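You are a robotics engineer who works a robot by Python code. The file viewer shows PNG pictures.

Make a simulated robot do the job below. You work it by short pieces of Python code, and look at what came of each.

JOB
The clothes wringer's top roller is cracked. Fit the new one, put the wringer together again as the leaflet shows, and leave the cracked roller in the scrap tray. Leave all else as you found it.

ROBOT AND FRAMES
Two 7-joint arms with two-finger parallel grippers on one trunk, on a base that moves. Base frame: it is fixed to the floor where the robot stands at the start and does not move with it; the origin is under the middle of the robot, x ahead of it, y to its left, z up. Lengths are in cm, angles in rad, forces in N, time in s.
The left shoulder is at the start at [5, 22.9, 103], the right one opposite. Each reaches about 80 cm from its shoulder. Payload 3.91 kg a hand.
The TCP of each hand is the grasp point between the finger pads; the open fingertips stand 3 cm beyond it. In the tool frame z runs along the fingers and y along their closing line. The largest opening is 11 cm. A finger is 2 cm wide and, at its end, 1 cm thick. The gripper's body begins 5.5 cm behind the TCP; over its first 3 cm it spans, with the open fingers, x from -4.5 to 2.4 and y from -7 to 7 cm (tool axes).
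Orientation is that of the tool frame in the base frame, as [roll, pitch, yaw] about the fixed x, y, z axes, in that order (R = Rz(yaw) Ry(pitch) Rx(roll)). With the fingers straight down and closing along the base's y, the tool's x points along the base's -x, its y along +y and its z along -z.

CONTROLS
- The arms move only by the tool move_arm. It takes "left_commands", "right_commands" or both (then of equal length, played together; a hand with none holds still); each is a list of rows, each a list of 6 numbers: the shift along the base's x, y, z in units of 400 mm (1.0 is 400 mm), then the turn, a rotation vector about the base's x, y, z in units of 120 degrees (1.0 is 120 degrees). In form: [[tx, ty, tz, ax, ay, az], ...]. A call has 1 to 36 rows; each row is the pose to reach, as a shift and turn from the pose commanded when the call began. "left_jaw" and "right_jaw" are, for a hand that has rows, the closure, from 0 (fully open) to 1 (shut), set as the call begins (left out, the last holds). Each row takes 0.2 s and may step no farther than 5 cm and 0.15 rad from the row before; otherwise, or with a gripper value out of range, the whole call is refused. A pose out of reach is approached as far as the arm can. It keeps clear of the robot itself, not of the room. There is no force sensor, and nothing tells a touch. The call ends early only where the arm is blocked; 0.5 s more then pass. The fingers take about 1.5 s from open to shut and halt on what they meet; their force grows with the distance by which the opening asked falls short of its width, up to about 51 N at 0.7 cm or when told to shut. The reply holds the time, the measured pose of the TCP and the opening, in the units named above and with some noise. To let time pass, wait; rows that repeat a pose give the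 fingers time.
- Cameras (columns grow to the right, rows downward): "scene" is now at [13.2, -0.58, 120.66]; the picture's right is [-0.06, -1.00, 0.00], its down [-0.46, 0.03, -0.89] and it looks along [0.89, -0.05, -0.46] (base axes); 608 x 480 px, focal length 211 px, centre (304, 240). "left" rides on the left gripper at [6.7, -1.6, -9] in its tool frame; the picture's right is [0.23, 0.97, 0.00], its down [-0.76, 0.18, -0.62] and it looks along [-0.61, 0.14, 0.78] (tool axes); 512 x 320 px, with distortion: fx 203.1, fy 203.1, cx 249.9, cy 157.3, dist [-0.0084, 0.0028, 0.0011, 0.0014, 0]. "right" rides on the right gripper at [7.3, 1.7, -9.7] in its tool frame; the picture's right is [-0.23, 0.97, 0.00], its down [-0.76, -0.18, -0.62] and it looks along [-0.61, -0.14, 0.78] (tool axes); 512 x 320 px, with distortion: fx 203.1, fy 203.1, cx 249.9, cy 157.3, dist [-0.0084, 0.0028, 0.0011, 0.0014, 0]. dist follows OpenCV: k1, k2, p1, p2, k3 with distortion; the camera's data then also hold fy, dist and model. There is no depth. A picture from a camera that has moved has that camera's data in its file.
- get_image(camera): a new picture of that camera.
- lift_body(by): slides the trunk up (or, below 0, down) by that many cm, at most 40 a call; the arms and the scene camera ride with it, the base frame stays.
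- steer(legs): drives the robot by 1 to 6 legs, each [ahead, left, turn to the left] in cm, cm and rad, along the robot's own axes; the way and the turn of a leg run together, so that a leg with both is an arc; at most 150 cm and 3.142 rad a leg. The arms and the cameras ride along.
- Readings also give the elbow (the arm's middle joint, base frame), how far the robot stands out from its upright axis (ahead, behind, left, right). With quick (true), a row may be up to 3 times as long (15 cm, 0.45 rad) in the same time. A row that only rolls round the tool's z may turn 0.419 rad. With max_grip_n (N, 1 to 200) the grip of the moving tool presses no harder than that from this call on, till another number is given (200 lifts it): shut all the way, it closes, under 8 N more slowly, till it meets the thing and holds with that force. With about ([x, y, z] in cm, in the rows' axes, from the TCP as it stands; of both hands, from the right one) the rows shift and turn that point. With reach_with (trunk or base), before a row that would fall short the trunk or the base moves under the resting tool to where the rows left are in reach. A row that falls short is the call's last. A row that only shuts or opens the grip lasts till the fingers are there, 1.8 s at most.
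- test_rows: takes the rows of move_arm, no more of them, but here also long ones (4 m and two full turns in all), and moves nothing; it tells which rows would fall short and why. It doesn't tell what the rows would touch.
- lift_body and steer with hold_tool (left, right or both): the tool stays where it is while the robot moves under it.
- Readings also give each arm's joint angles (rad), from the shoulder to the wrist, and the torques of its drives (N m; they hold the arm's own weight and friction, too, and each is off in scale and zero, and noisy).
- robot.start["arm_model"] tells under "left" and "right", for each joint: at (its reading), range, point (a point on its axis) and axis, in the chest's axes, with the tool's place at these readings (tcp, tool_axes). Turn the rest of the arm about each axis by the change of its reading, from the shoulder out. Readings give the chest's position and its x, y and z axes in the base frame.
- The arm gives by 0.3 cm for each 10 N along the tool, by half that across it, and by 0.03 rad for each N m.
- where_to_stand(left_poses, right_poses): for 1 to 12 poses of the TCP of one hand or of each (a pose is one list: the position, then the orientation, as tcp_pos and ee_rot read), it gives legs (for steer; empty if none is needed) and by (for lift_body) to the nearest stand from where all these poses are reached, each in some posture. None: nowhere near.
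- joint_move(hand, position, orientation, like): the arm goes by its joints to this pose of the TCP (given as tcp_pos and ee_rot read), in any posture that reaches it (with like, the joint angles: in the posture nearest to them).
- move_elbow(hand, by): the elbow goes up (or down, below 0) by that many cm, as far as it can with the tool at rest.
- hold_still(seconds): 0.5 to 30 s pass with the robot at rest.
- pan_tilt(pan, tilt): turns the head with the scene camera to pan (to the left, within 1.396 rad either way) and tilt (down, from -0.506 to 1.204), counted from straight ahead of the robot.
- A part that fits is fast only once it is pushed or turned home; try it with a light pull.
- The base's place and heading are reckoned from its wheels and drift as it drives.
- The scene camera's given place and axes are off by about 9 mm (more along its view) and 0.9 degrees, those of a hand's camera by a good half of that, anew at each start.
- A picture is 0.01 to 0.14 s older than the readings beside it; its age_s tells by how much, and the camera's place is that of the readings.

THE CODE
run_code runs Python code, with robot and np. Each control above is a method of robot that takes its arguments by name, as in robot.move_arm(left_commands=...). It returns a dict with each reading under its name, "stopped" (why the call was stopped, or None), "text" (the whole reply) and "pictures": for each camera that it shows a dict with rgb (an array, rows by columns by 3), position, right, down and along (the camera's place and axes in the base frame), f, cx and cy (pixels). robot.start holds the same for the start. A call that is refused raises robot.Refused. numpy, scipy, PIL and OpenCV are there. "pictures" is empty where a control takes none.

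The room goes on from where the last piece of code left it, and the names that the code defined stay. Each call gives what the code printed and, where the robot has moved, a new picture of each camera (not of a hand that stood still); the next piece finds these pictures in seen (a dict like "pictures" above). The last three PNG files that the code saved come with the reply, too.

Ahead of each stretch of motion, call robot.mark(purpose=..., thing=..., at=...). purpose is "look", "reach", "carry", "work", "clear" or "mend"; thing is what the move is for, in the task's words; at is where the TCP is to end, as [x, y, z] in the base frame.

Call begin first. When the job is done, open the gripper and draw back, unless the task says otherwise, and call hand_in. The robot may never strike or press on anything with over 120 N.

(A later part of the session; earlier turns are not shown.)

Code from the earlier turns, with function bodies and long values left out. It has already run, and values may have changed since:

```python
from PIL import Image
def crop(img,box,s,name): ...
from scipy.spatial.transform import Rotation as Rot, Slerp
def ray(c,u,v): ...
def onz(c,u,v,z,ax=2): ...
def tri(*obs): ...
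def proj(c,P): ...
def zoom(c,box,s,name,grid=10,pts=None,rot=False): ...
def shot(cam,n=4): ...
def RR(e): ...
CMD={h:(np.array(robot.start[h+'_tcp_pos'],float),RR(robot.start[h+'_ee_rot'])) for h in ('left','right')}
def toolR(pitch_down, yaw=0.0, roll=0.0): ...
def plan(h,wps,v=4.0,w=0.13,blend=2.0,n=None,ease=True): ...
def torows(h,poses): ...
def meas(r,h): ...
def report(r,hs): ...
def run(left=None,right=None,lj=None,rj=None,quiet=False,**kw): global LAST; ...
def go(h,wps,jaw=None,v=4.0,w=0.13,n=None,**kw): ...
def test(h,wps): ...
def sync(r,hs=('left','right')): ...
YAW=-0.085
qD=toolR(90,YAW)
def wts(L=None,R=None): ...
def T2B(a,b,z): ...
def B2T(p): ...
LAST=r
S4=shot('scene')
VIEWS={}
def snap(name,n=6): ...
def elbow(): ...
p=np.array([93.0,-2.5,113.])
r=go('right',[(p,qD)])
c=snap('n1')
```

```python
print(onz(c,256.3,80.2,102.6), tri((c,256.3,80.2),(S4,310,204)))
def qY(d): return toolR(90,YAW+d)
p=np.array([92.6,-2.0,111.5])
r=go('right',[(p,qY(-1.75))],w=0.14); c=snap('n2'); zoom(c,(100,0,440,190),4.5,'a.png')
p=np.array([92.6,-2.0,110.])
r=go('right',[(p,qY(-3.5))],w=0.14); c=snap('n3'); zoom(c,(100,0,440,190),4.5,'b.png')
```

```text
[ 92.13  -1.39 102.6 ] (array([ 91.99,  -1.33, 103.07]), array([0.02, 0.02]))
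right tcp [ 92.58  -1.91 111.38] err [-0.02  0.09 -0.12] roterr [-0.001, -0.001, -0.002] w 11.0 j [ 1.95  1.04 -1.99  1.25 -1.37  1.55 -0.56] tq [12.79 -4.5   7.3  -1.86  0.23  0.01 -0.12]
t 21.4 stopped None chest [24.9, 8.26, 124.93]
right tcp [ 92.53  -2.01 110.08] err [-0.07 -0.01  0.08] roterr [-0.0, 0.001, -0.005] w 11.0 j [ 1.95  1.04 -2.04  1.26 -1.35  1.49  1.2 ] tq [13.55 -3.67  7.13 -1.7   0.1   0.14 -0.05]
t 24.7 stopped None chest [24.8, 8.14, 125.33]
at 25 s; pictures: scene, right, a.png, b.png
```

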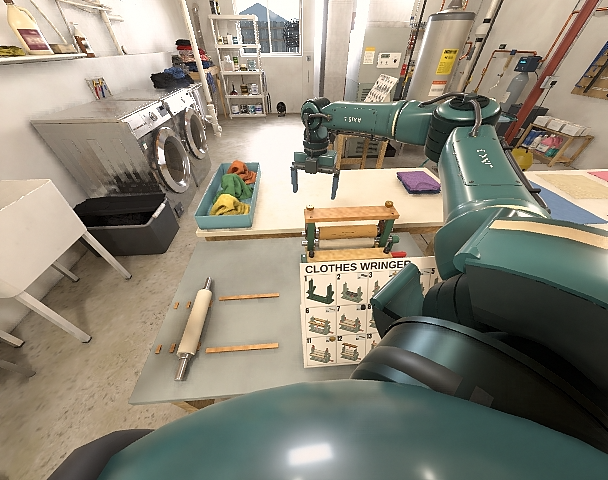

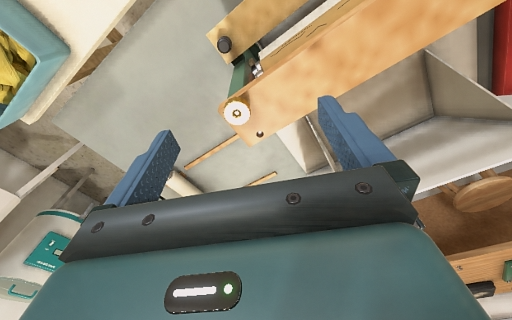

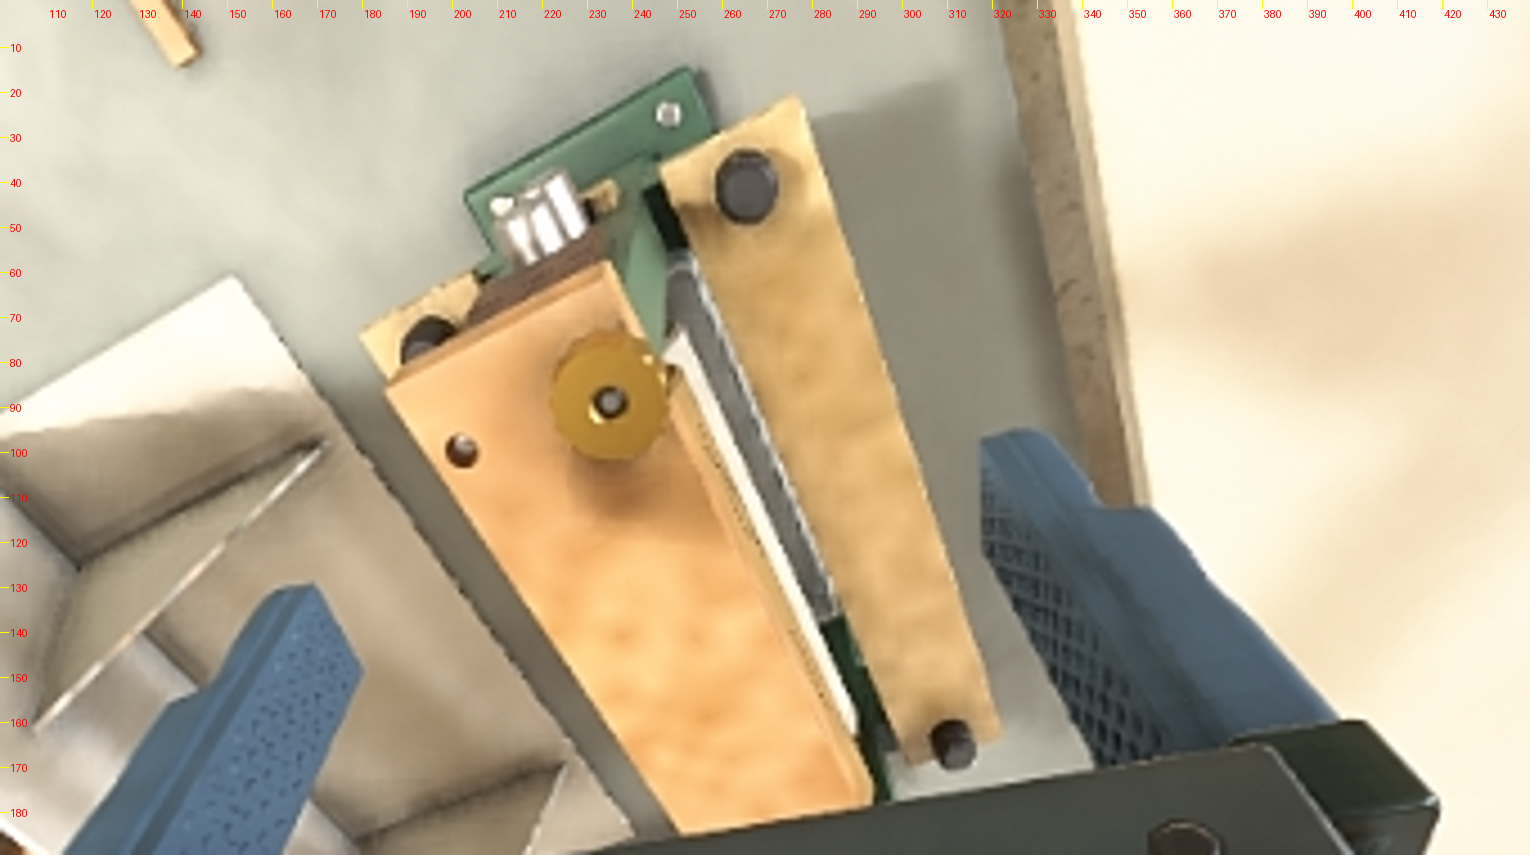

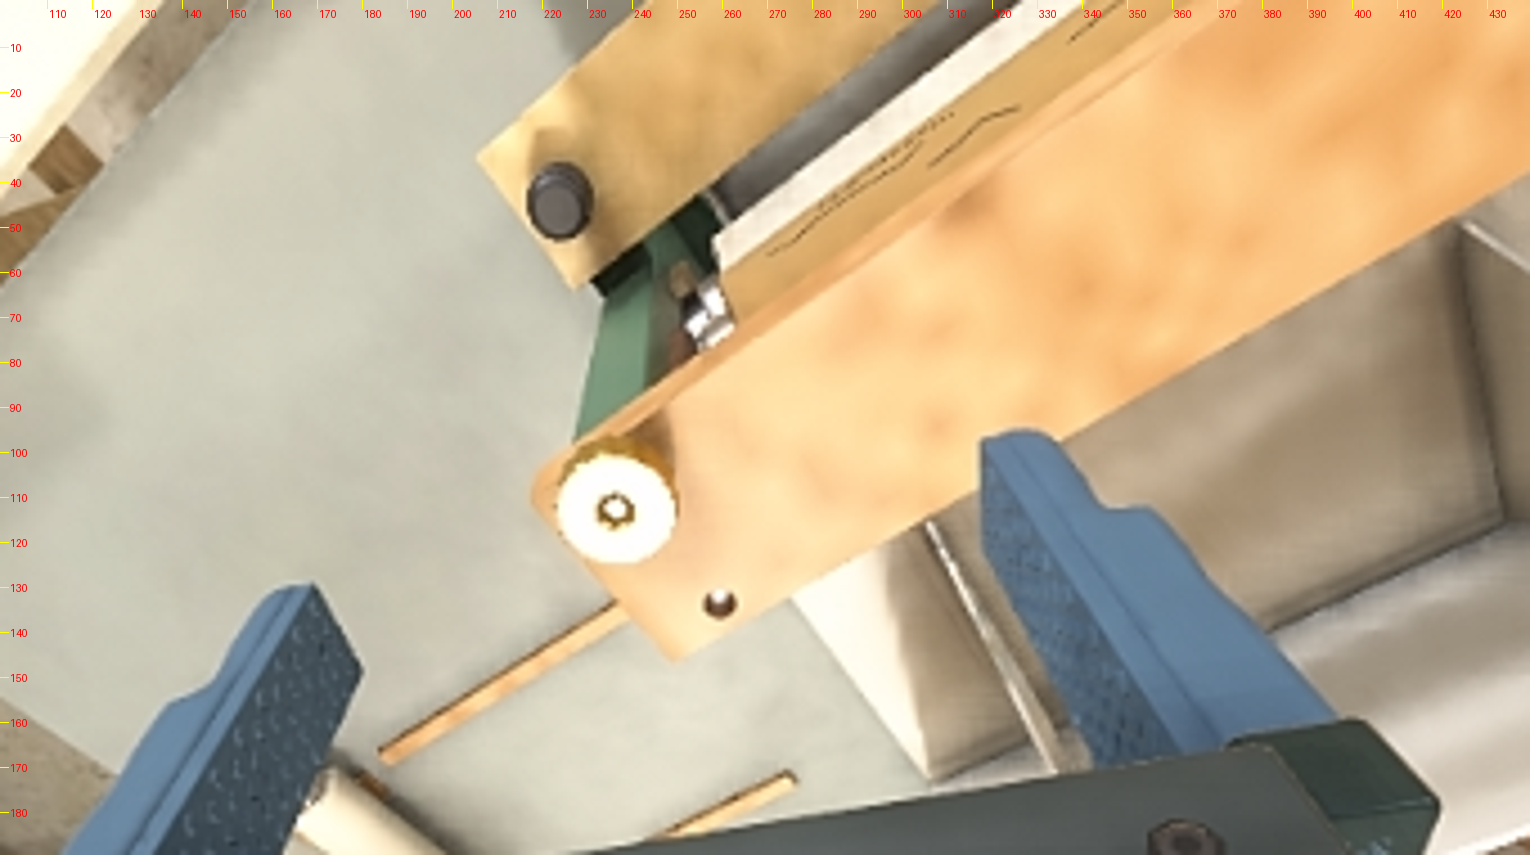

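```python
V=VIEWS
P,e=tri((V['n1'],256.3,80.2),(V['n2'],235,88.7),(V['n3'],236.2,112.7)); print(P,e)
print(tri((V['n1'],245.8,32.7),(V['n2'],202,99.6),(V['n3'],259.3,133.6)))
p=np.array([P[0],P[1],108.])
r=go('right',[(p,qY(-5.15))],w=0.14); c=snap('n4'); zoom(c,(100,0,440,190),4.5,'a.png')
```

```text
[ 92.23  -0.81 102.58] [0.59 0.4  0.53]
(array([ 88.31,  -0.58, 101.1 ]), array([0.6 , 0.39, 0.53]))
right tcp [ 92.21  -0.86 107.94] err [-0.02 -0.05 -0.06] roterr [-0.003, -0.003, -0.001] w 11.0 j [ 1.99  1.   -2.17  1.28 -1.29  1.41  2.86] tq [13.28 -4.18  7.04 -1.93  0.11  0.02 -0.02]
t 27.8 stopped None chest [24.71, 8.26, 125.13]
at 28 s; pictures: scene, right, a.png
```

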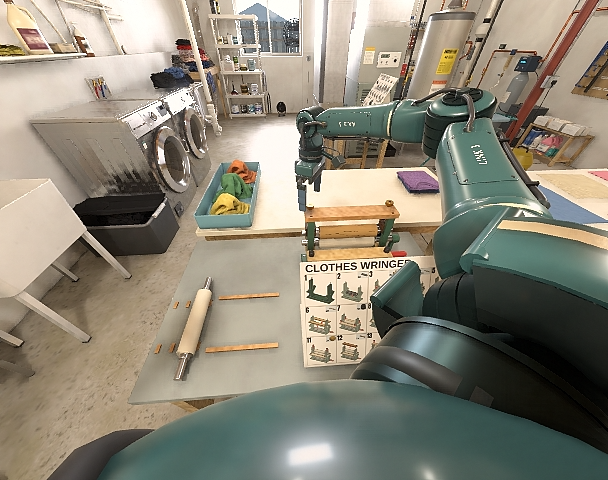

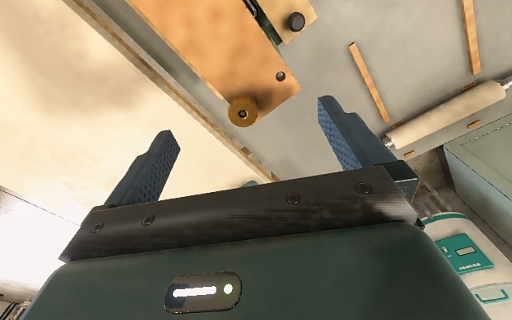

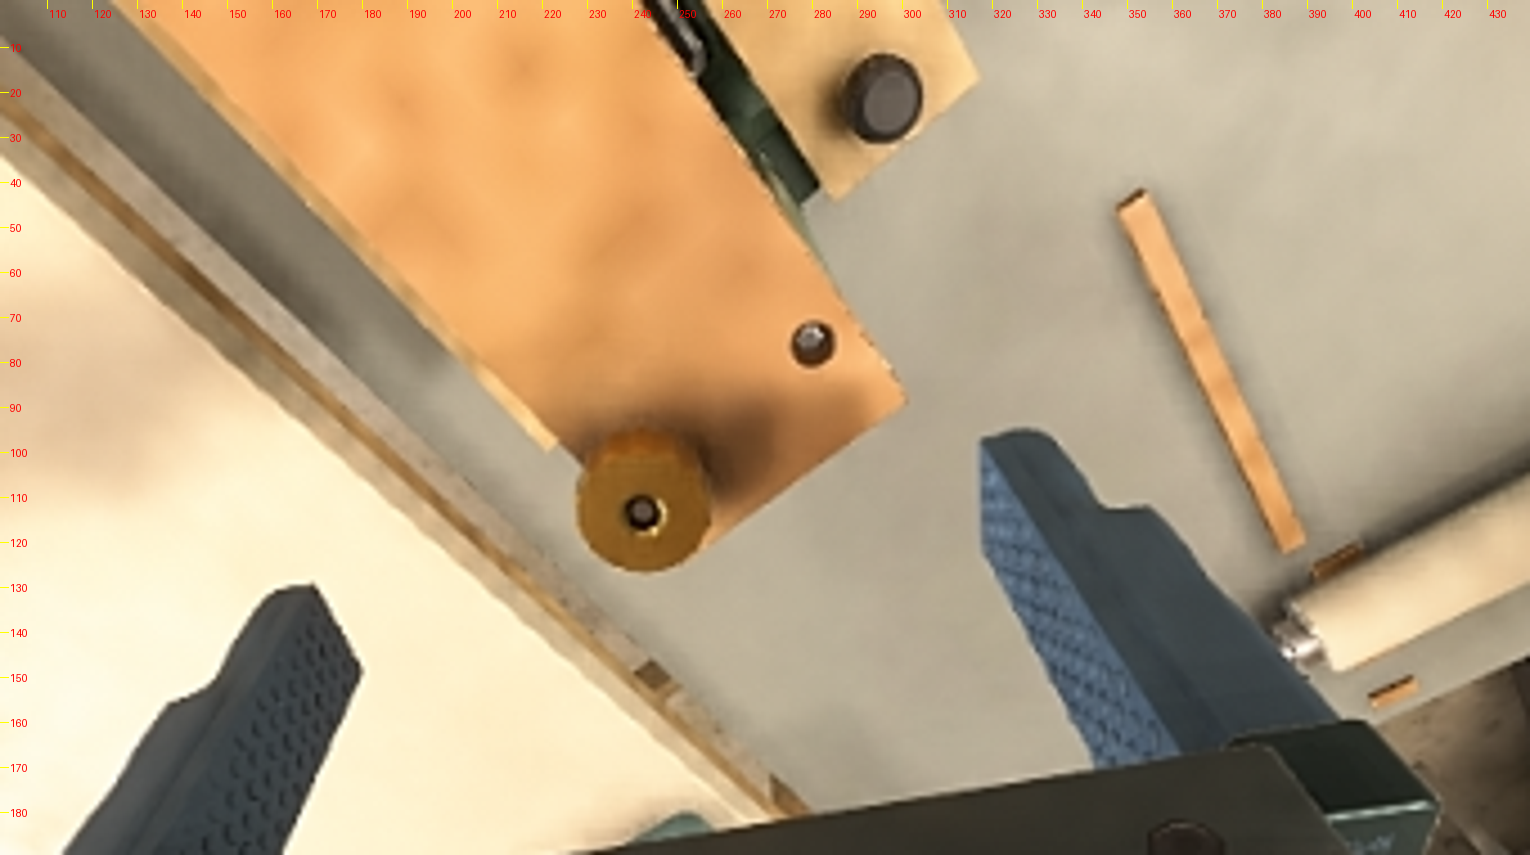

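```python
from scipy.optimize import least_squares
# nominal camera in tool frame, from the data of the pictures
def camR(c): return np.stack([c['right'],c['down'],c['along']],1)
offs=[];rots=[]
for k in ['n1','n2','n3','n4']:
    c=V[k];p,q=c['tcp'];offs.append(q.inv().apply(c['position']-p));rots.append(q.inv()*Rot.from_matrix(camR(c)))
print(np.array(offs)); C0=np.mean(offs,0); Q0=Rot.concatenate(rots).mean(); print(Q0.as_matrix())
def toolpose(c):
    q=Rot.from_matrix(camR(c))*Q0.inv(); return c['position']-q.apply(C0),q
def corr(c,x):
    p,q=toolpose(c); d=dict(c); M=(q*Rot.from_rotvec(x[3:6])*Q0).as_matrix()
    d['position']=p+q.apply(C0+x[:3]); d['right'],d['down'],d['along']=M[:,0],M[:,1],M[:,2]; return d
def toolcam(x):
    d={k:V['n1'][k] for k in ('f','fy','cx','cy','dist')}; M=(Rot.from_rotvec(x[3:6])*Q0).as_matrix()
    d['position']=C0+x[:3]; d['right'],d['down'],d['along']=M[:,0],M[:,1],M[:,2]; return d
OBS={'nutL':{'n1':(256.3,80.2),'n2':(235,88.7),'n3':(236.2,112.7),'n4':(242.2,113.6)},
'holeL':{'n1':(245.8,32.7),'n2':(202,99.6),'n3':(259.3,133.6),'n4':(280,75.8)},
'barFL':{'n1':(264.5,15.3),'n2':(184.8,86.8),'n3':(249.3,146.7),'n4':(301.3,88.7)},
'knobBL':{'n2':(265.5,41),'n3':(223.7,45)},
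'boardBL':{'n2':(276.7,20.3),'n3':(205,34.3),'n4':(221.5,100)},
'strip2R':{'n2':(141,12.3),'n3':(184.3,167.8),'n4':(351,43.8)},
'boardFL':{'n2':(179,74),'n4':(317.5,16.5)}}
FING=[((169,129.3),(1,-5.5)),((180,148.5),(-1,-5.5)),((317.3,97),(1,5.5)),((317.5,122),(-1,5.5))]
def bundle(OBS,wf=1.0,verbose=True):
    names=list(OBS); X0=[tri(*[(V[k],*uv) for k,uv in OBS[n].items()])[0] for n in names]
    vs=sorted({k for n in names for k in OBS[n]})
    def res(z):
        x=z[:6];hw,zt=z[6:8];R=[]
        cs={k:corr(V[k],x) for k in vs}
        for i,n in enumerate(names):
            for k,uv in OBS[n].items(): R+=list((proj(cs[k],z[8+3*i:11+3*i])[0]-uv)/0.6)
        tc=toolcam(x)
        for uv,(sx,y) in FING: R+=list(wf*(proj(tc,[sx*hw,y,zt])[0]-uv)/0.8)
        R+=list(x[:3]/0.4)+list(x[3:]/0.008)+[(hw-1)/0.2,(zt-3)/0.1]
        return np.array(R)
    s=least_squares(res,np.r_[np.zeros(6),1,3,np.ravel(X0)],loss='soft_l1')
    sd=np.sqrt(np.diag(np.linalg.inv(s.jac.T@s.jac)))
    if verbose:
        print('x',np.round(s.x[:8],4).tolist(),'\nsd',np.round(sd[:8],4).tolist(),'rms',np.sqrt(np.mean(s.fun**2)))
        for i,n in enumerate(names): print(n,s.x[8+3*i:11+3*i],sd[8+3*i:11+3*i])
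        print(np.round(s.fun,1))
    return s.x[:6],{n:s.x[8+3*i:11+3*i] for i,n in enumerate(names)}
X,PT=bundle(OBS,0.0); X,PT=bundle(OBS,1.0)
zoom(V['n4'],(140,80,350,170),7,'a.png')
```

```text
[[ 7.3   1.79 -9.53]
 [ 7.38  1.83 -9.75]
 [ 7.37  1.67 -9.59]
 [ 7.32  1.72 -9.8 ]]
[[-0.23 -0.76 -0.61]
 [ 0.97 -0.18 -0.14]
 [-0.   -0.62  0.78]]
x [-0.164, 0.515, -0.0141, 0.0009, 0.0023, -0.0008, 1.0, 3.0] 
sd [0.2194, 0.1086, 0.4003, 0.0027, 0.0061, 0.0079, 0.2, 0.1] rms 14.276959794407695
nutL [ 92.32  -0.87 102.51] [0.03 0.04 0.58]
holeL [ 88.37  -0.66 100.98] [0.1  0.06 0.61]
barFL [ 87.68   1.3  101.03] [0.12 0.1  0.61]
knobBL [96.28 -1.01 88.36] [0.11 0.07 0.94]
boardBL [98.78  0.34 87.04] [0.17 0.08 0.91]
strip2R [77.71 12.08 74.84] [0.48 0.47 1.55]
boardFL [81.91  1.18 87.02] [0.27 0.14 0.99]
[  0.5  -0.2  -0.1   0.7  -0.1  -0.5   0.1   0.1   0.4  -0.6   0.2   0.5   0.3  -0.4  -0.2   0.4   0.4   0.7  -0.4  -0.2   0.    0.5  -0.2  -0.9  -0.6   0.3
  -0.5  -0.4  -0.2   0.1  -0.   -0.3   0.2   0.2  -0.4   0.1  94.7 -57.1   0.3   1.1  -0.2  -0.   -0.2  -0.   -0.    0.   -0.    0.    0.    0.    0.    0.
  -0.4   1.3  -0.    0.1   0.3  -0.1   0.    0. ]
x [-0.086, 0.5372, -0.6465, 0.0013, 0.0006, -0.0004, 0.9599, 3.0208] 
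sd [0.0909, 0.0627, 0.1346, 0.0023, 0.0054, 0.005, 0.036, 0.1027] rms 14.290617391956976
nutL [ 92.32  -0.86 103.03] [0.03 0.03 0.16]
holeL [ 88.35  -0.65 101.5 ] [0.04 0.04 0.19]
barFL [ 87.65   1.32 101.56] [0.05 0.05 0.19]
knobBL [96.3  -1.01 88.9 ] [0.09 0.07 0.58]
boardBL [98.8   0.34 87.59] [0.11 0.07 0.54]
strip2R [77.71 12.09 75.46] [0.41 0.38 1.23]
boardFL [81.87  1.19 87.56] [0.18 0.1  0.59]
[  0.5  -0.1  -0.    0.7  -0.1  -0.6   0.3   0.1   0.4  -0.5   0.2   0.5   0.3  -0.4  -0.1   0.4   0.4   0.7  -0.4  -0.2   0.    0.4  -0.1  -0.9  -0.5   0.3
  -0.4  -0.3  -0.2   0.1  -0.   -0.3   0.2   0.2  -0.4   0.1  94.7 -57.2   0.3   1.1  -0.2  -0.   -0.2  -0.   -0.3  -0.4  -0.3   0.5  -0.3   0.3   0.3  -0.4
  -0.2   1.3  -1.6   0.2   0.1  -0.   -0.2   0.2]
at 28 s; pictures: a.png
```

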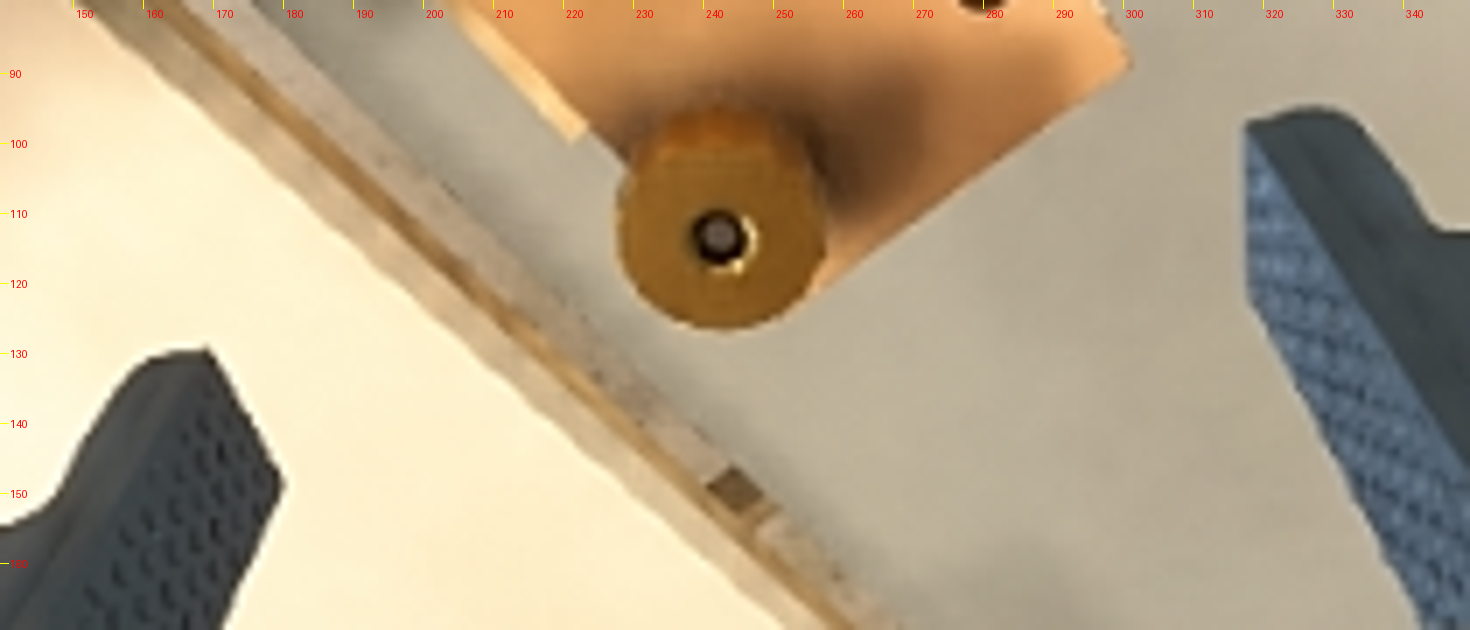

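```python
del OBS['boardBL']['n4']
X,PT=bundle(OBS,1.0,False); print(X,PT['nutL'],PT['holeL'])
def cc(c): return corr(c,X)
def jaw(wd): return float(np.clip(1-wd/11.,0,1))
def grip(j,n=None,**kw):
    return run(right=[CMD['right']],rj=j,**kw)
def roll(ang,dz=0.,j=None,step=0.40,**kw):
    p,q=CMD['right']; N=int(np.ceil(abs(ang)/step+1)); sp=np.ones(N); sp[0]=sp[-1]=.5; s=np.cumsum(sp)/sp.sum()
    return run(right=[(p+[0,0,dz*t],Rot.from_rotvec([0,0,ang*t])*q) for t in s],rj=j,**kw)
NL=PT['nutL'].copy()
p=np.array([NL[0],NL[1],104.9])
robot.mark(purpose='reach',thing='left nut',at=list(p))
r=go('right',[(p,None)],jaw=jaw(4.0),v=1.0,n=5)
c=snap('n5'); zoom(c,(160,80,330,190),8,'a.png',pts=proj(cc(c),[NL,NL-[0,0,1.5]]))
r=grip(1.0)
c=snap('n6'); zoom(c,(160,80,330,190),8,'b.png',pts=proj(cc(c),[NL,NL-[0,0,1.5]]))
```

```text
[-0.09  0.54 -0.65  0.    0.   -0.  ] [ 92.32  -0.86 103.03] [ 88.35  -0.65 101.49]
right tcp [ 92.45  -0.92 104.88] err [ 0.13 -0.06 -0.02] roterr [-0.003, -0.003, -0.001] w 4.04 j [ 1.92  1.   -2.17  1.28 -1.3   1.34  2.86] tq [13.1  -3.36  6.94 -2.2   0.15  0.05 -0.12]
t 29.2 stopped None chest [24.71, 8.25, 125.13]
right tcp [ 92.45  -0.92 104.88] err [ 0.13 -0.06 -0.02] roterr [-0.003, -0.003, -0.001] w 2.31 j [ 1.92  1.   -2.17  1.28 -1.3   1.34  2.86] tq [13.51 -3.53  6.72 -2.18  0.07  0.09 -0.06]
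t 30.0 stopped None chest [24.71, 8.26, 125.13]
at 30 s; pictures: scene, right, a.png, b.png
```

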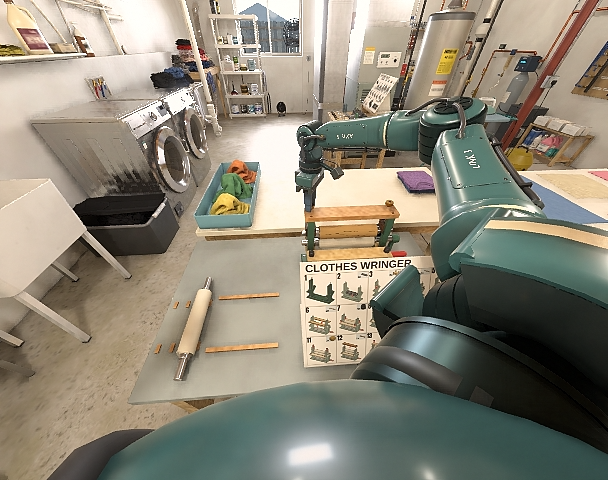

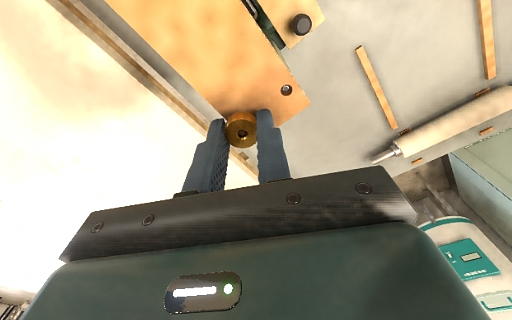

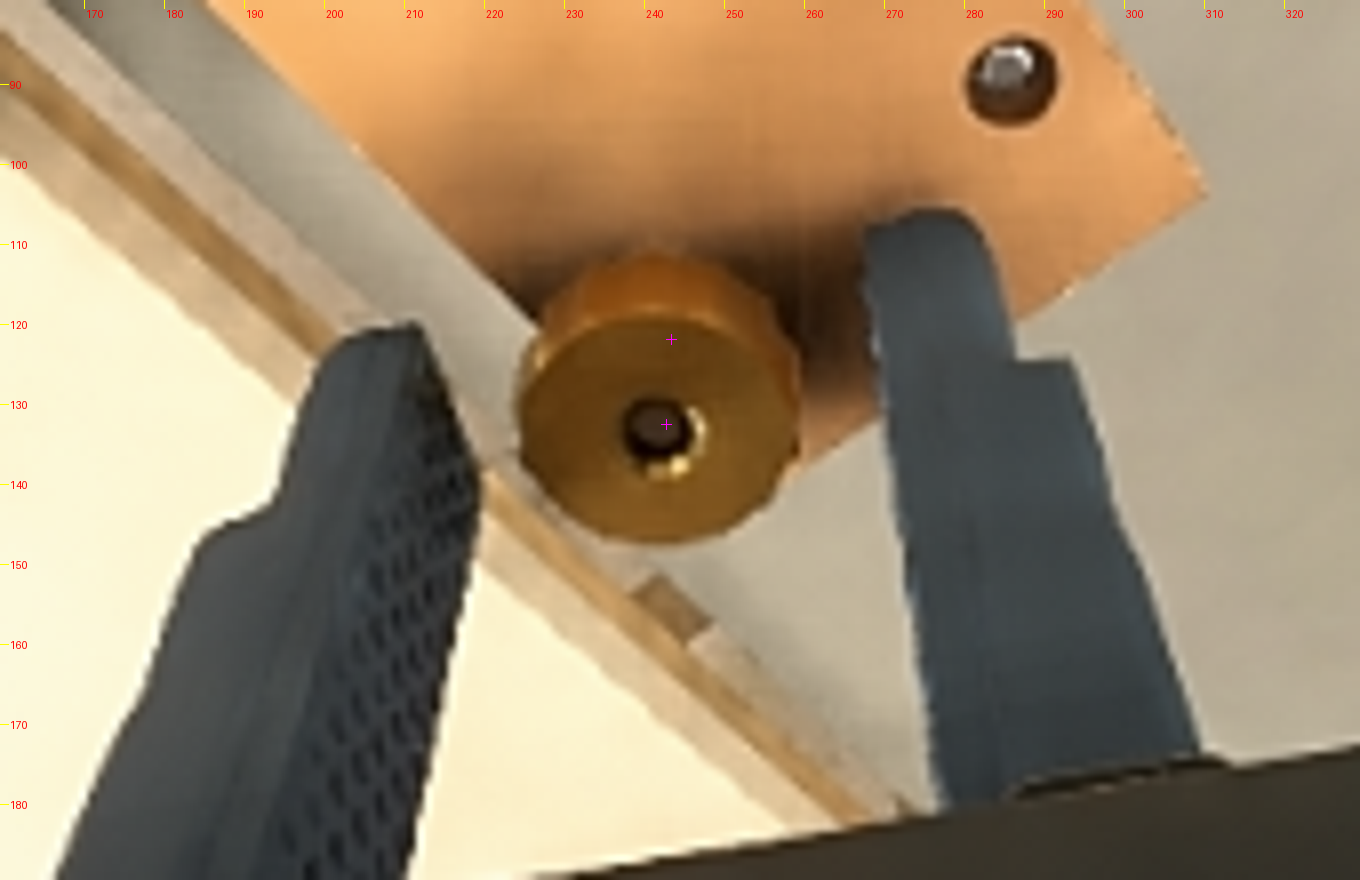

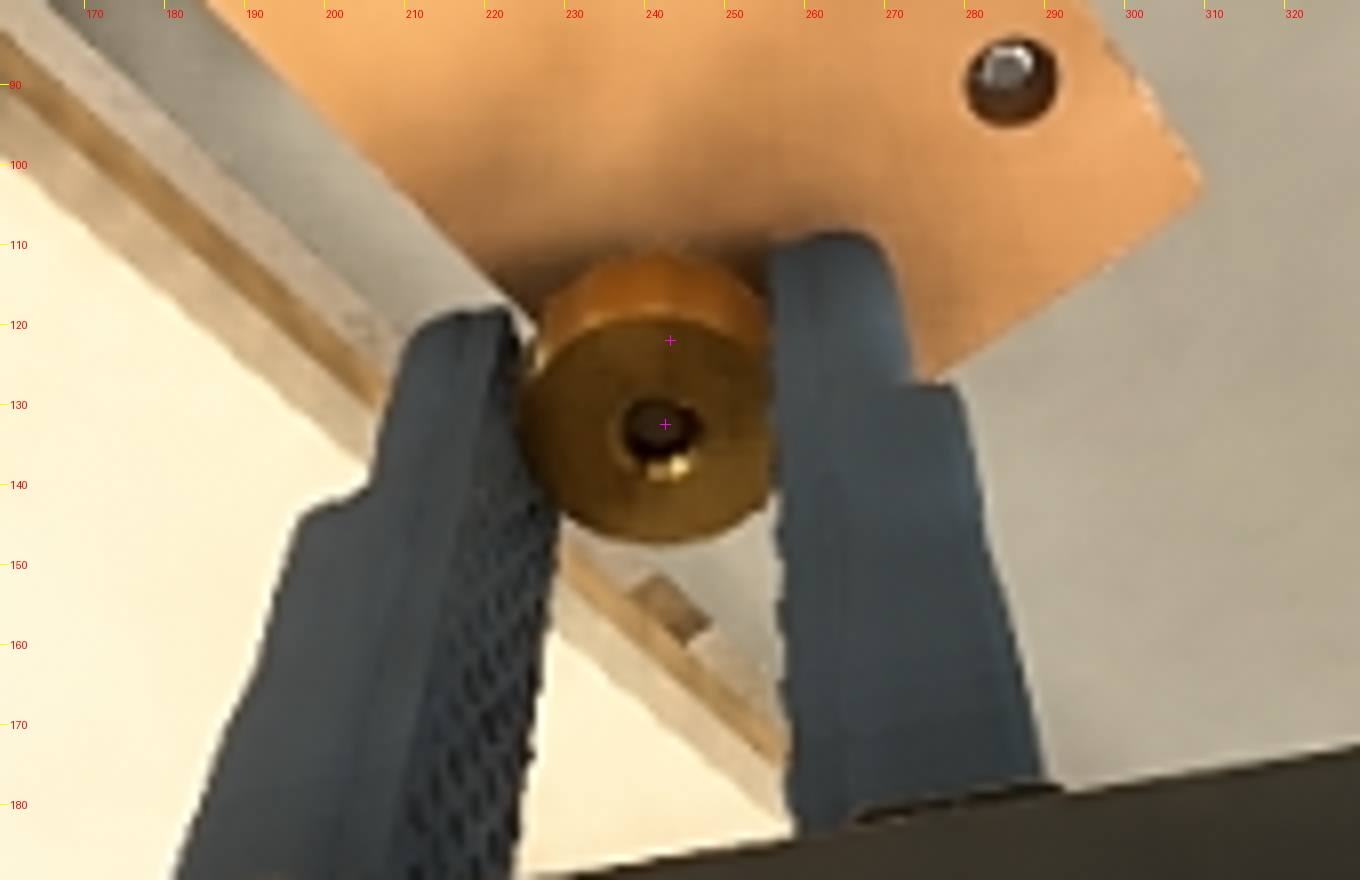

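```python
robot.mark(purpose='work',thing='left nut',at=list(CMD['right'][0]+[0,0,0.25]))
r=roll(5.7,0.25)
c=snap('n7'); zoom(c,(160,80,330,190),8,'b.png',pts=proj(cc(c),[NL,NL-[0,0,1.5]]))
```

```text
right tcp [ 92.3   -0.88 104.86] err [-0.02 -0.02 -0.29] roterr [-0.001, -0.003, 0.001] w 2.31 j [ 1.78  1.04 -1.93  1.28 -1.42  1.43 -2.82] tq [15.6  -1.79  9.04 -1.82 -0.08 -0.12 -0.1 ]
t 33.6 stopped None chest [24.8, 8.29, 124.94]
at 34 s; pictures: scene, right, b.png
```

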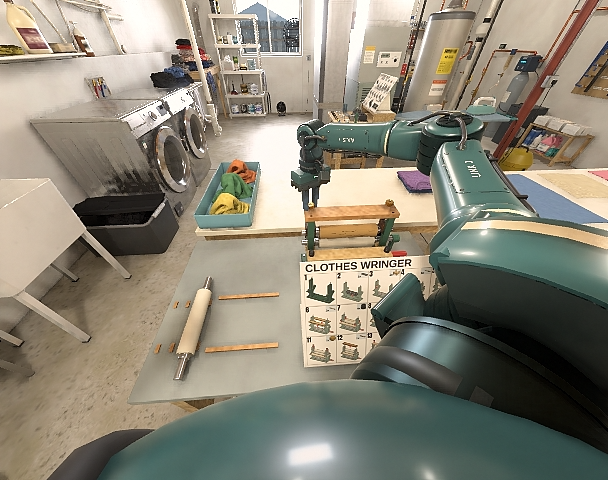

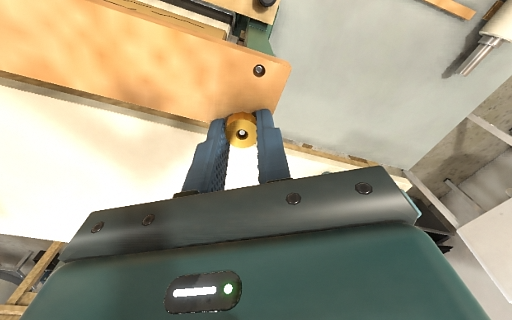

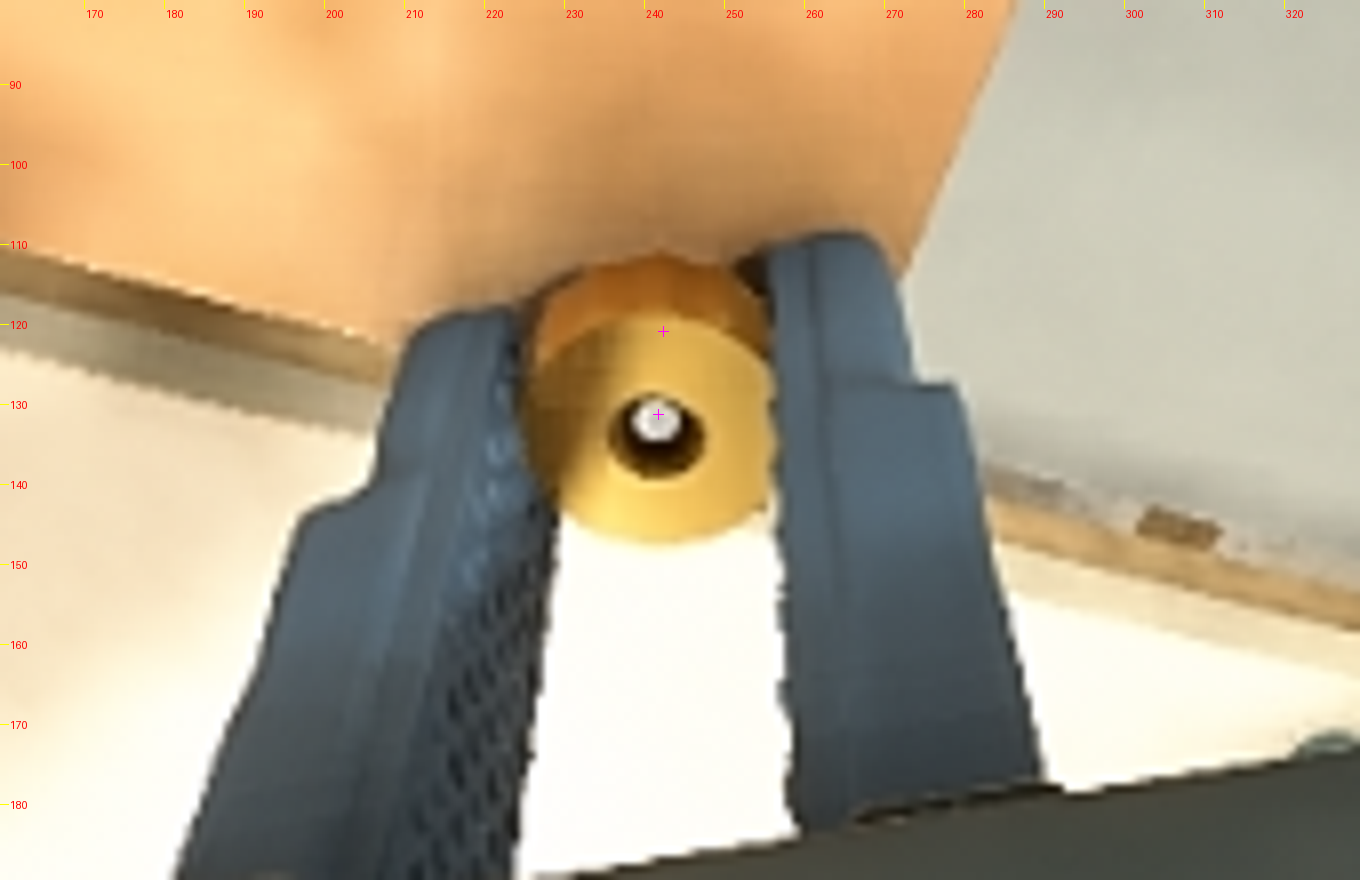

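```python
def rollrows(p,q,ang,dz,step=0.40):
    N=int(np.ceil(abs(ang)/step+1)); sp=np.ones(N); sp[0]=sp[-1]=.5; s=np.cumsum(sp)/sp.sum()
    return [(p+[0,0,dz*t],Rot.from_rotvec([0,0,ang*t])*q) for t in s]
def tq(r): return np.array(r['right_joint torques'])
def stroke(sign,z0,z1,ang=5.7,back=None,**kw):
    # open and wind back to height z0, shut, turn by sign*ang to height z1
    p,q=CMD['right']
    r0=run(right=rollrows(p,q,-sign*(ang if back is None else back),z0-p[2]),rj=jaw(3.5),quiet=True)
    if r0['stopped']: return r0
    r1=grip(1.0,quiet=True,**kw)
    p,q=CMD['right']
    r=run(right=rollrows(p,q,sign*ang,z1-z0),quiet=True)
    print('t',r['time'],'z0',z0,r1['right_tcp_pos'],'w',r1['right_width'],'tq',tq(r1),'| z1',z1,r['right_tcp_pos'],'w',r['right_width'],'tq',tq(r),'j7',r0['right_joint angles'][6],r['right_joint angles'][6],'rerr',round((meas(r,'right')[1]*CMD['right'][1].inv()).as_rotvec()[2],3))
    return r
def strip(names,box,s,name):
    ims=[Image.fromarray(V[n]['rgb']).crop(box).resize(((box[2]-box[0])*s,(box[3]-box[1])*s),Image.BICUBIC) for n in names]
    o=Image.new('RGB',(sum(i.width for i in ims),ims[0].height))
    for k,i in enumerate(ims): o.paste(i,(k*i.width,0))
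    o.save(name)
r=stroke(1,104.95,105.25); snap('n8')
strip(['n6','n7','n8'],(215,100,270,155),9,'a.png')
```

```text
t 41.9 z0 104.95 [92.26, -0.87, 104.88] w 2.42 tq [13.63 -3.1   6.62 -2.18 -0.09  0.06 -0.05] | z1 105.25 [92.26, -0.99, 105.11] w 2.3 tq [15.37 -1.97  8.63 -2.87 -0.38 -0.11 -0.13] j7 2.869 -2.822 rerr 0.007
at 42 s; pictures: scene, a.png
```

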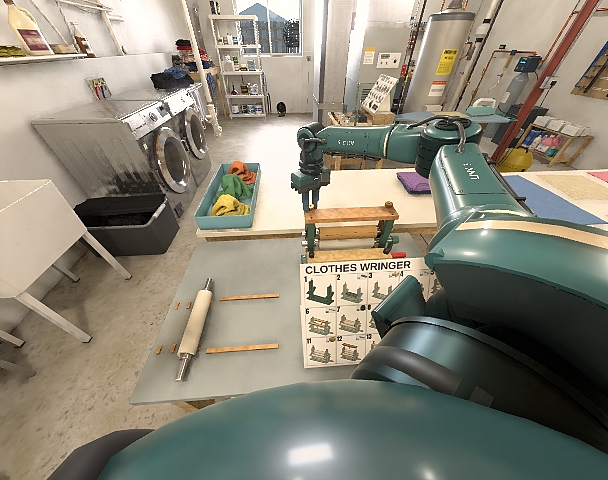

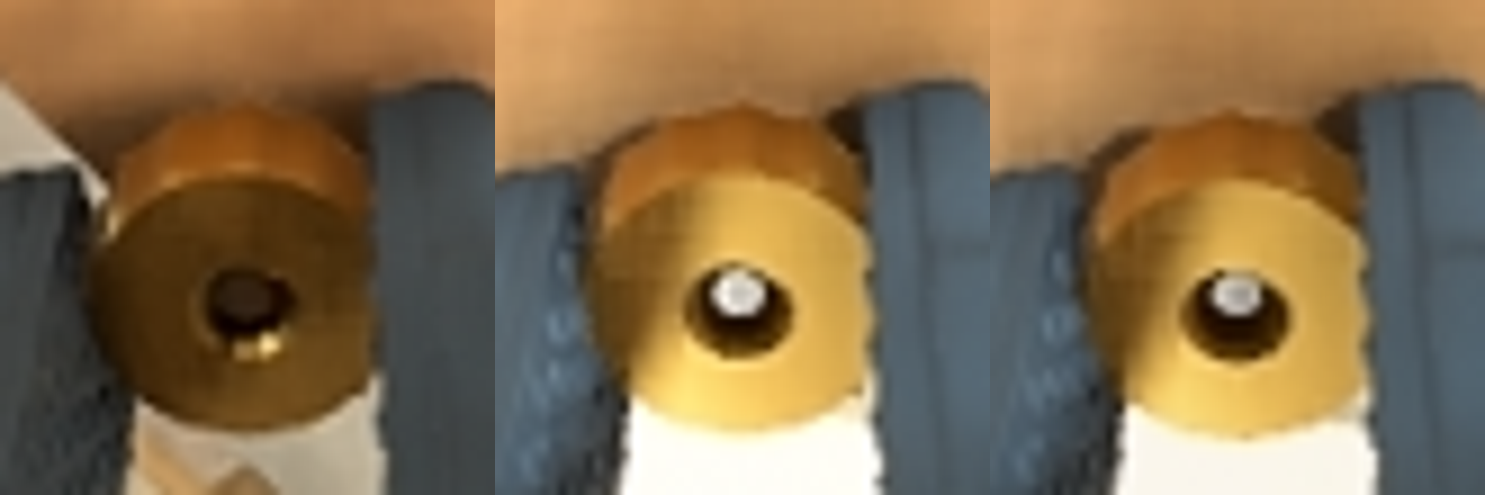

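```python
k=2; names=['n8']
for i in range(3):
    z0=104.9+0.09*k
    r=stroke(1,z0,z0+0.36); k+=1; snap('nn%d'%k); names.append('nn%d'%k)
    if r['stopped'] or tq(r)[0]+tq(r)[2]<22.3: print('free?'); break
strip(names,(215,100,270,155),7,'a.png')
```

```text
t 49.5 z0 105.08000000000001 [92.37, -0.77, 105.06] w 2.32 tq [13.05 -3.44  6.89 -2.25  0.05  0.05 -0.11] | z1 105.44000000000001 [92.33, -0.91, 105.23] w 2.3 tq [16.03 -1.53  9.64 -1.21  0.28  0.23 -0.06] j7 2.875 -2.817 rerr 0.001
t 57.5 z0 105.17 [92.25, -0.85, 105.17] w 2.41 tq [13.37 -3.22  7.08 -2.27 -0.01 -0.02 -0.1 ] | z1 105.53 [92.37, -0.9, 105.24] w 2.28 tq [16.43 -1.85  9.31 -1.5   0.24  0.42 -0.04] j7 2.866 -2.813 rerr 0.002
t 65.6 z0 105.26 [92.32, -0.89, 105.27] w 2.43 tq [13.53 -2.82  7.03 -2.    0.04 -0.01 -0.07] | z1 105.62 [92.19, -0.94, 105.68] w 2.31 tq [13.03 -2.43  7.6  -1.64  0.16  0.08 -0.12] j7 2.875 -2.822 rerr 0.001
free?
at 66 s; pictures: scene, right, a.png
```

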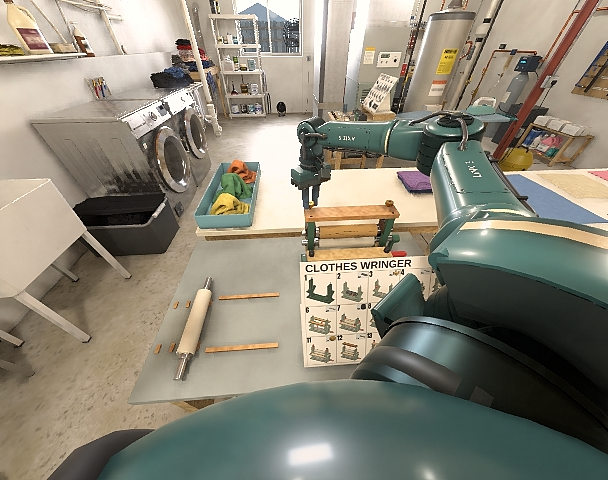

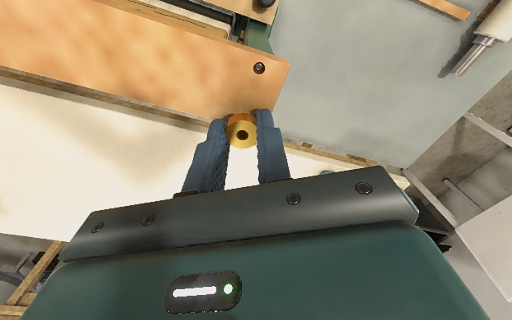

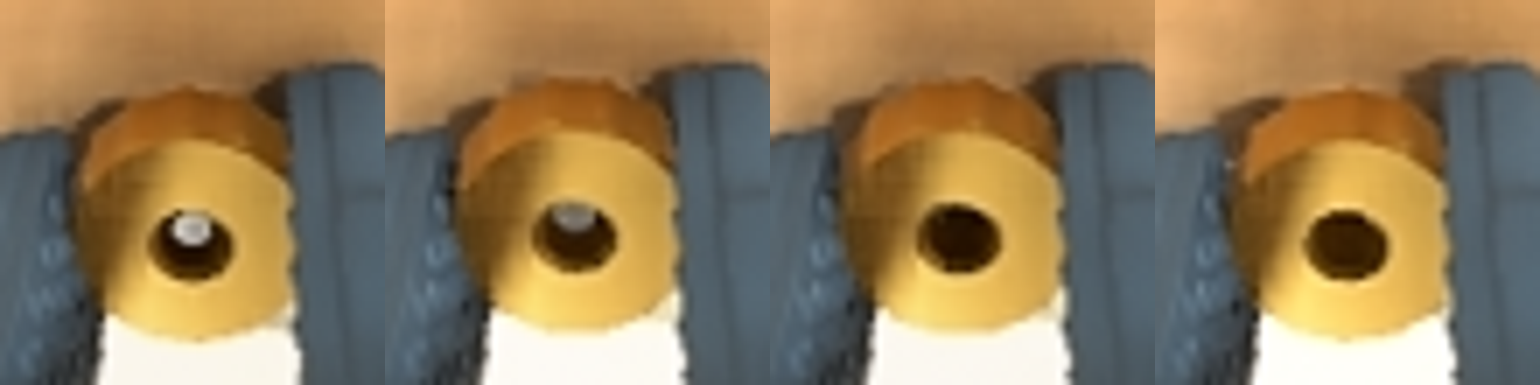

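```python
AM=robot.start['arm_model']['right']
def fk(j,r=None):
    r=r or LAST
    pts=np.array(AM['point']+[AM['tcp']],float); ax=np.array(AM['axis'],float); A=np.array(AM['tool_axes']).T
    for i in range(7):
        R=Rot.from_rotvec(ax[i]/np.linalg.norm(ax[i])*(j[i]-AM['at'][i]))
        pts[i+1:]=R.apply(pts[i+1:]-pts[i])+pts[i]
        if i<6: ax[i+1:]=R.apply(ax[i+1:])
        A=R.as_matrix()@A
    C=np.array(r['chest axes']).T
    return pts@C.T+r['chest position'],ax@C.T,C@A
LEAF=[np.array(x) for x in ([55.2,10.5,75.5],[55.2,-32,75.5],[70.5,10.5,101.4])]
def dleaf(P):
    P=B2T(P); o,e1,e2=LEAF[0],LEAF[1]-LEAF[0],LEAF[2]-LEAF[0]
    s=np.clip((P-o)@e1/(e1@e1),0,1);t=np.clip((P-o)@e2/(e2@e2),0,1); return np.linalg.norm(P-o-s*e1-t*e2)
def clear(r=None):
    r=r or LAST; pts,_,_=fk(r['right_joint angles'],r)
    S,E,W=pts[1],pts[3],pts[5]
    print('S',B2T(S),'E',B2T(E),'W',B2T(W),'axis-to-leaflet upper %.1f fore %.1f'%tuple(min(dleaf(a+(b-a)*t) for t in np.linspace(0,1,21)) for a,b in ((S,E),(E,W))))
clear()
p0,q0=CMD['right']; NUTL_OFF=(p0.copy(),q0)
robot.mark(purpose='carry',thing='left nut',at=list(T2B(73,24,78.5)))
r=go('right',[(p0+[0,0,2.2],None)],v=1.0)
c=snap('n9'); zoom(c,(160,60,330,170),7,'a.png')
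if abs(r['right_tcp_pos'][2]-CMD['right'][0][2])<0.4:
    r=go('right',[(T2B(86,17,108),qY(-0.5)),(T2B(73,24,100),qY(-1.57))],w=0.14); clear()
    c=snap('t1')
```

```text
S [ 41.99  -4.67 125.15] E [ 71.26 -14.65 127.98] W [ 92.01   6.87 124.71] axis-to-leaflet upper 26.4 fore 26.4
right tcp [ 92.4   -1.02 107.78] err [ 0.08 -0.16 -0.04] roterr [0.004, 0.001, -0.002] w 2.31 j [ 1.81  1.04 -1.89  1.27 -1.42  1.5  -2.82] tq [13.97 -1.97  7.4  -1.16  0.08  0.15 -0.03]
t 66.8 stopped None chest [24.73, 8.22, 125.15]
right tcp [74.99 17.56 99.94] err [ 0.22 -0.16 -0.06] roterr [-0.002, -0.0, 0.002] w 2.31 j [ 1.73  0.72 -1.98  1.73 -1.5   1.26  0.06] tq [14.35 -0.12  7.73 -1.26  0.21  0.   -0.12]
t 70.6 stopped None chest [24.81, 8.26, 124.98]
S [ 42.06  -4.62 124.98] E [ 72.96  -4.74 128.07] W [ 73.14  23.91 118.98] axis-to-leaflet upper 26.3 fore 21.0
at 71 s; pictures: scene, right, a.png
```

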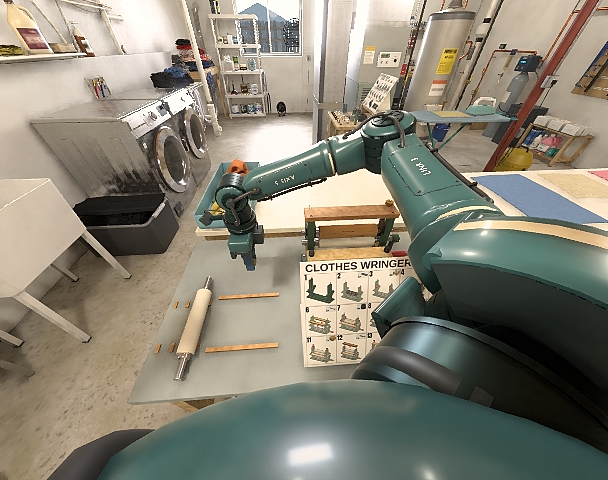

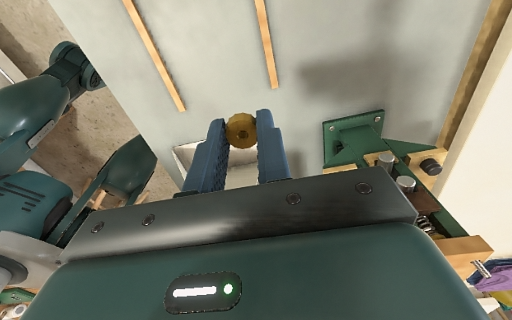

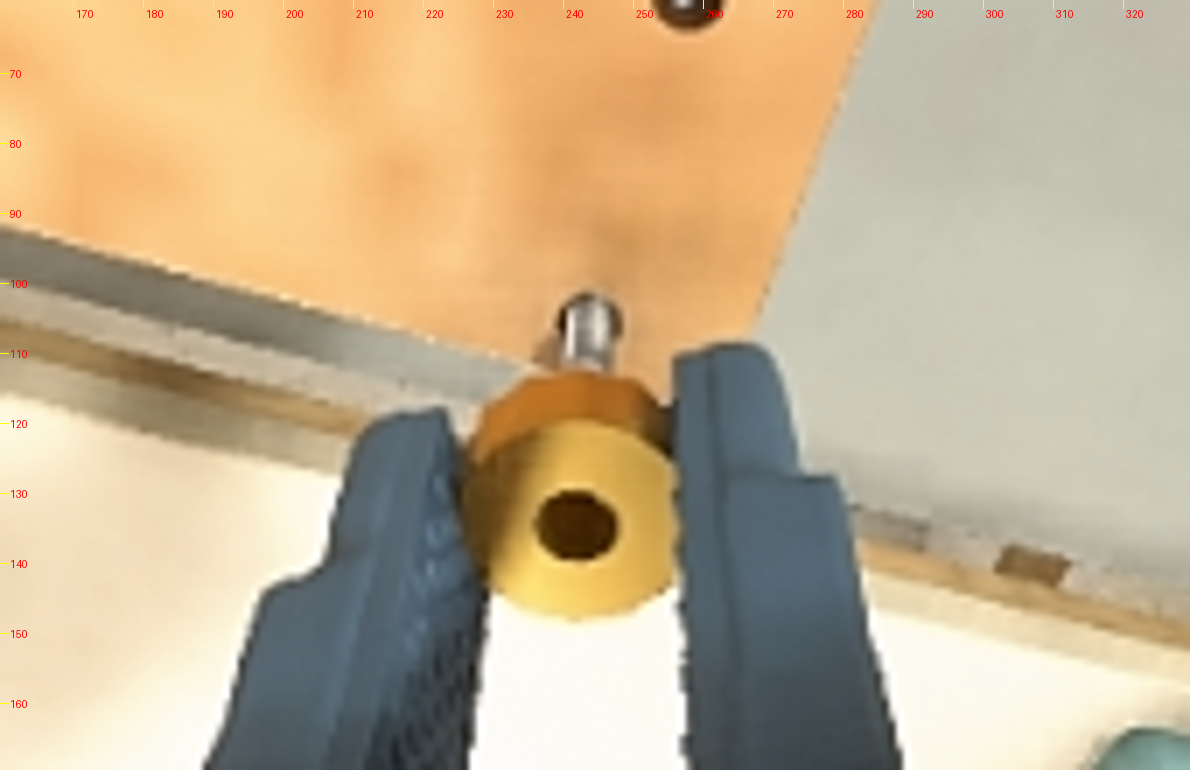

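```python
zoom(V['t1'],(310,95,512,300),6,'a.png')
r=go('right',[(T2B(73,24,86),None)]); clear()
c=snap('t2')
zoom(V['t1'],(150,50,310,130),9,'b.png'); zoom(c,(60,40,400,190),4.5,'c.png')
```

```text
right tcp [74.94 17.85 86.12] err [0.17 0.13 0.12] roterr [-0.003, 0.001, -0.004] w 2.31 j [ 1.46  0.61 -2.06  1.53 -1.66  1.02  0.06] tq [15.45  0.75  6.5  -0.2   0.05 -0.01 -0.02]
t 72.1 stopped None chest [24.91, 8.21, 125.0]
S [ 42.17  -4.66 125.  ] E [ 72.79  -1.32 121.06] W [ 73.2   24.13 105.07] axis-to-leaflet upper 19.8 fore 10.7
at 72 s; pictures: scene, right, a.png, b.png, c.png
```

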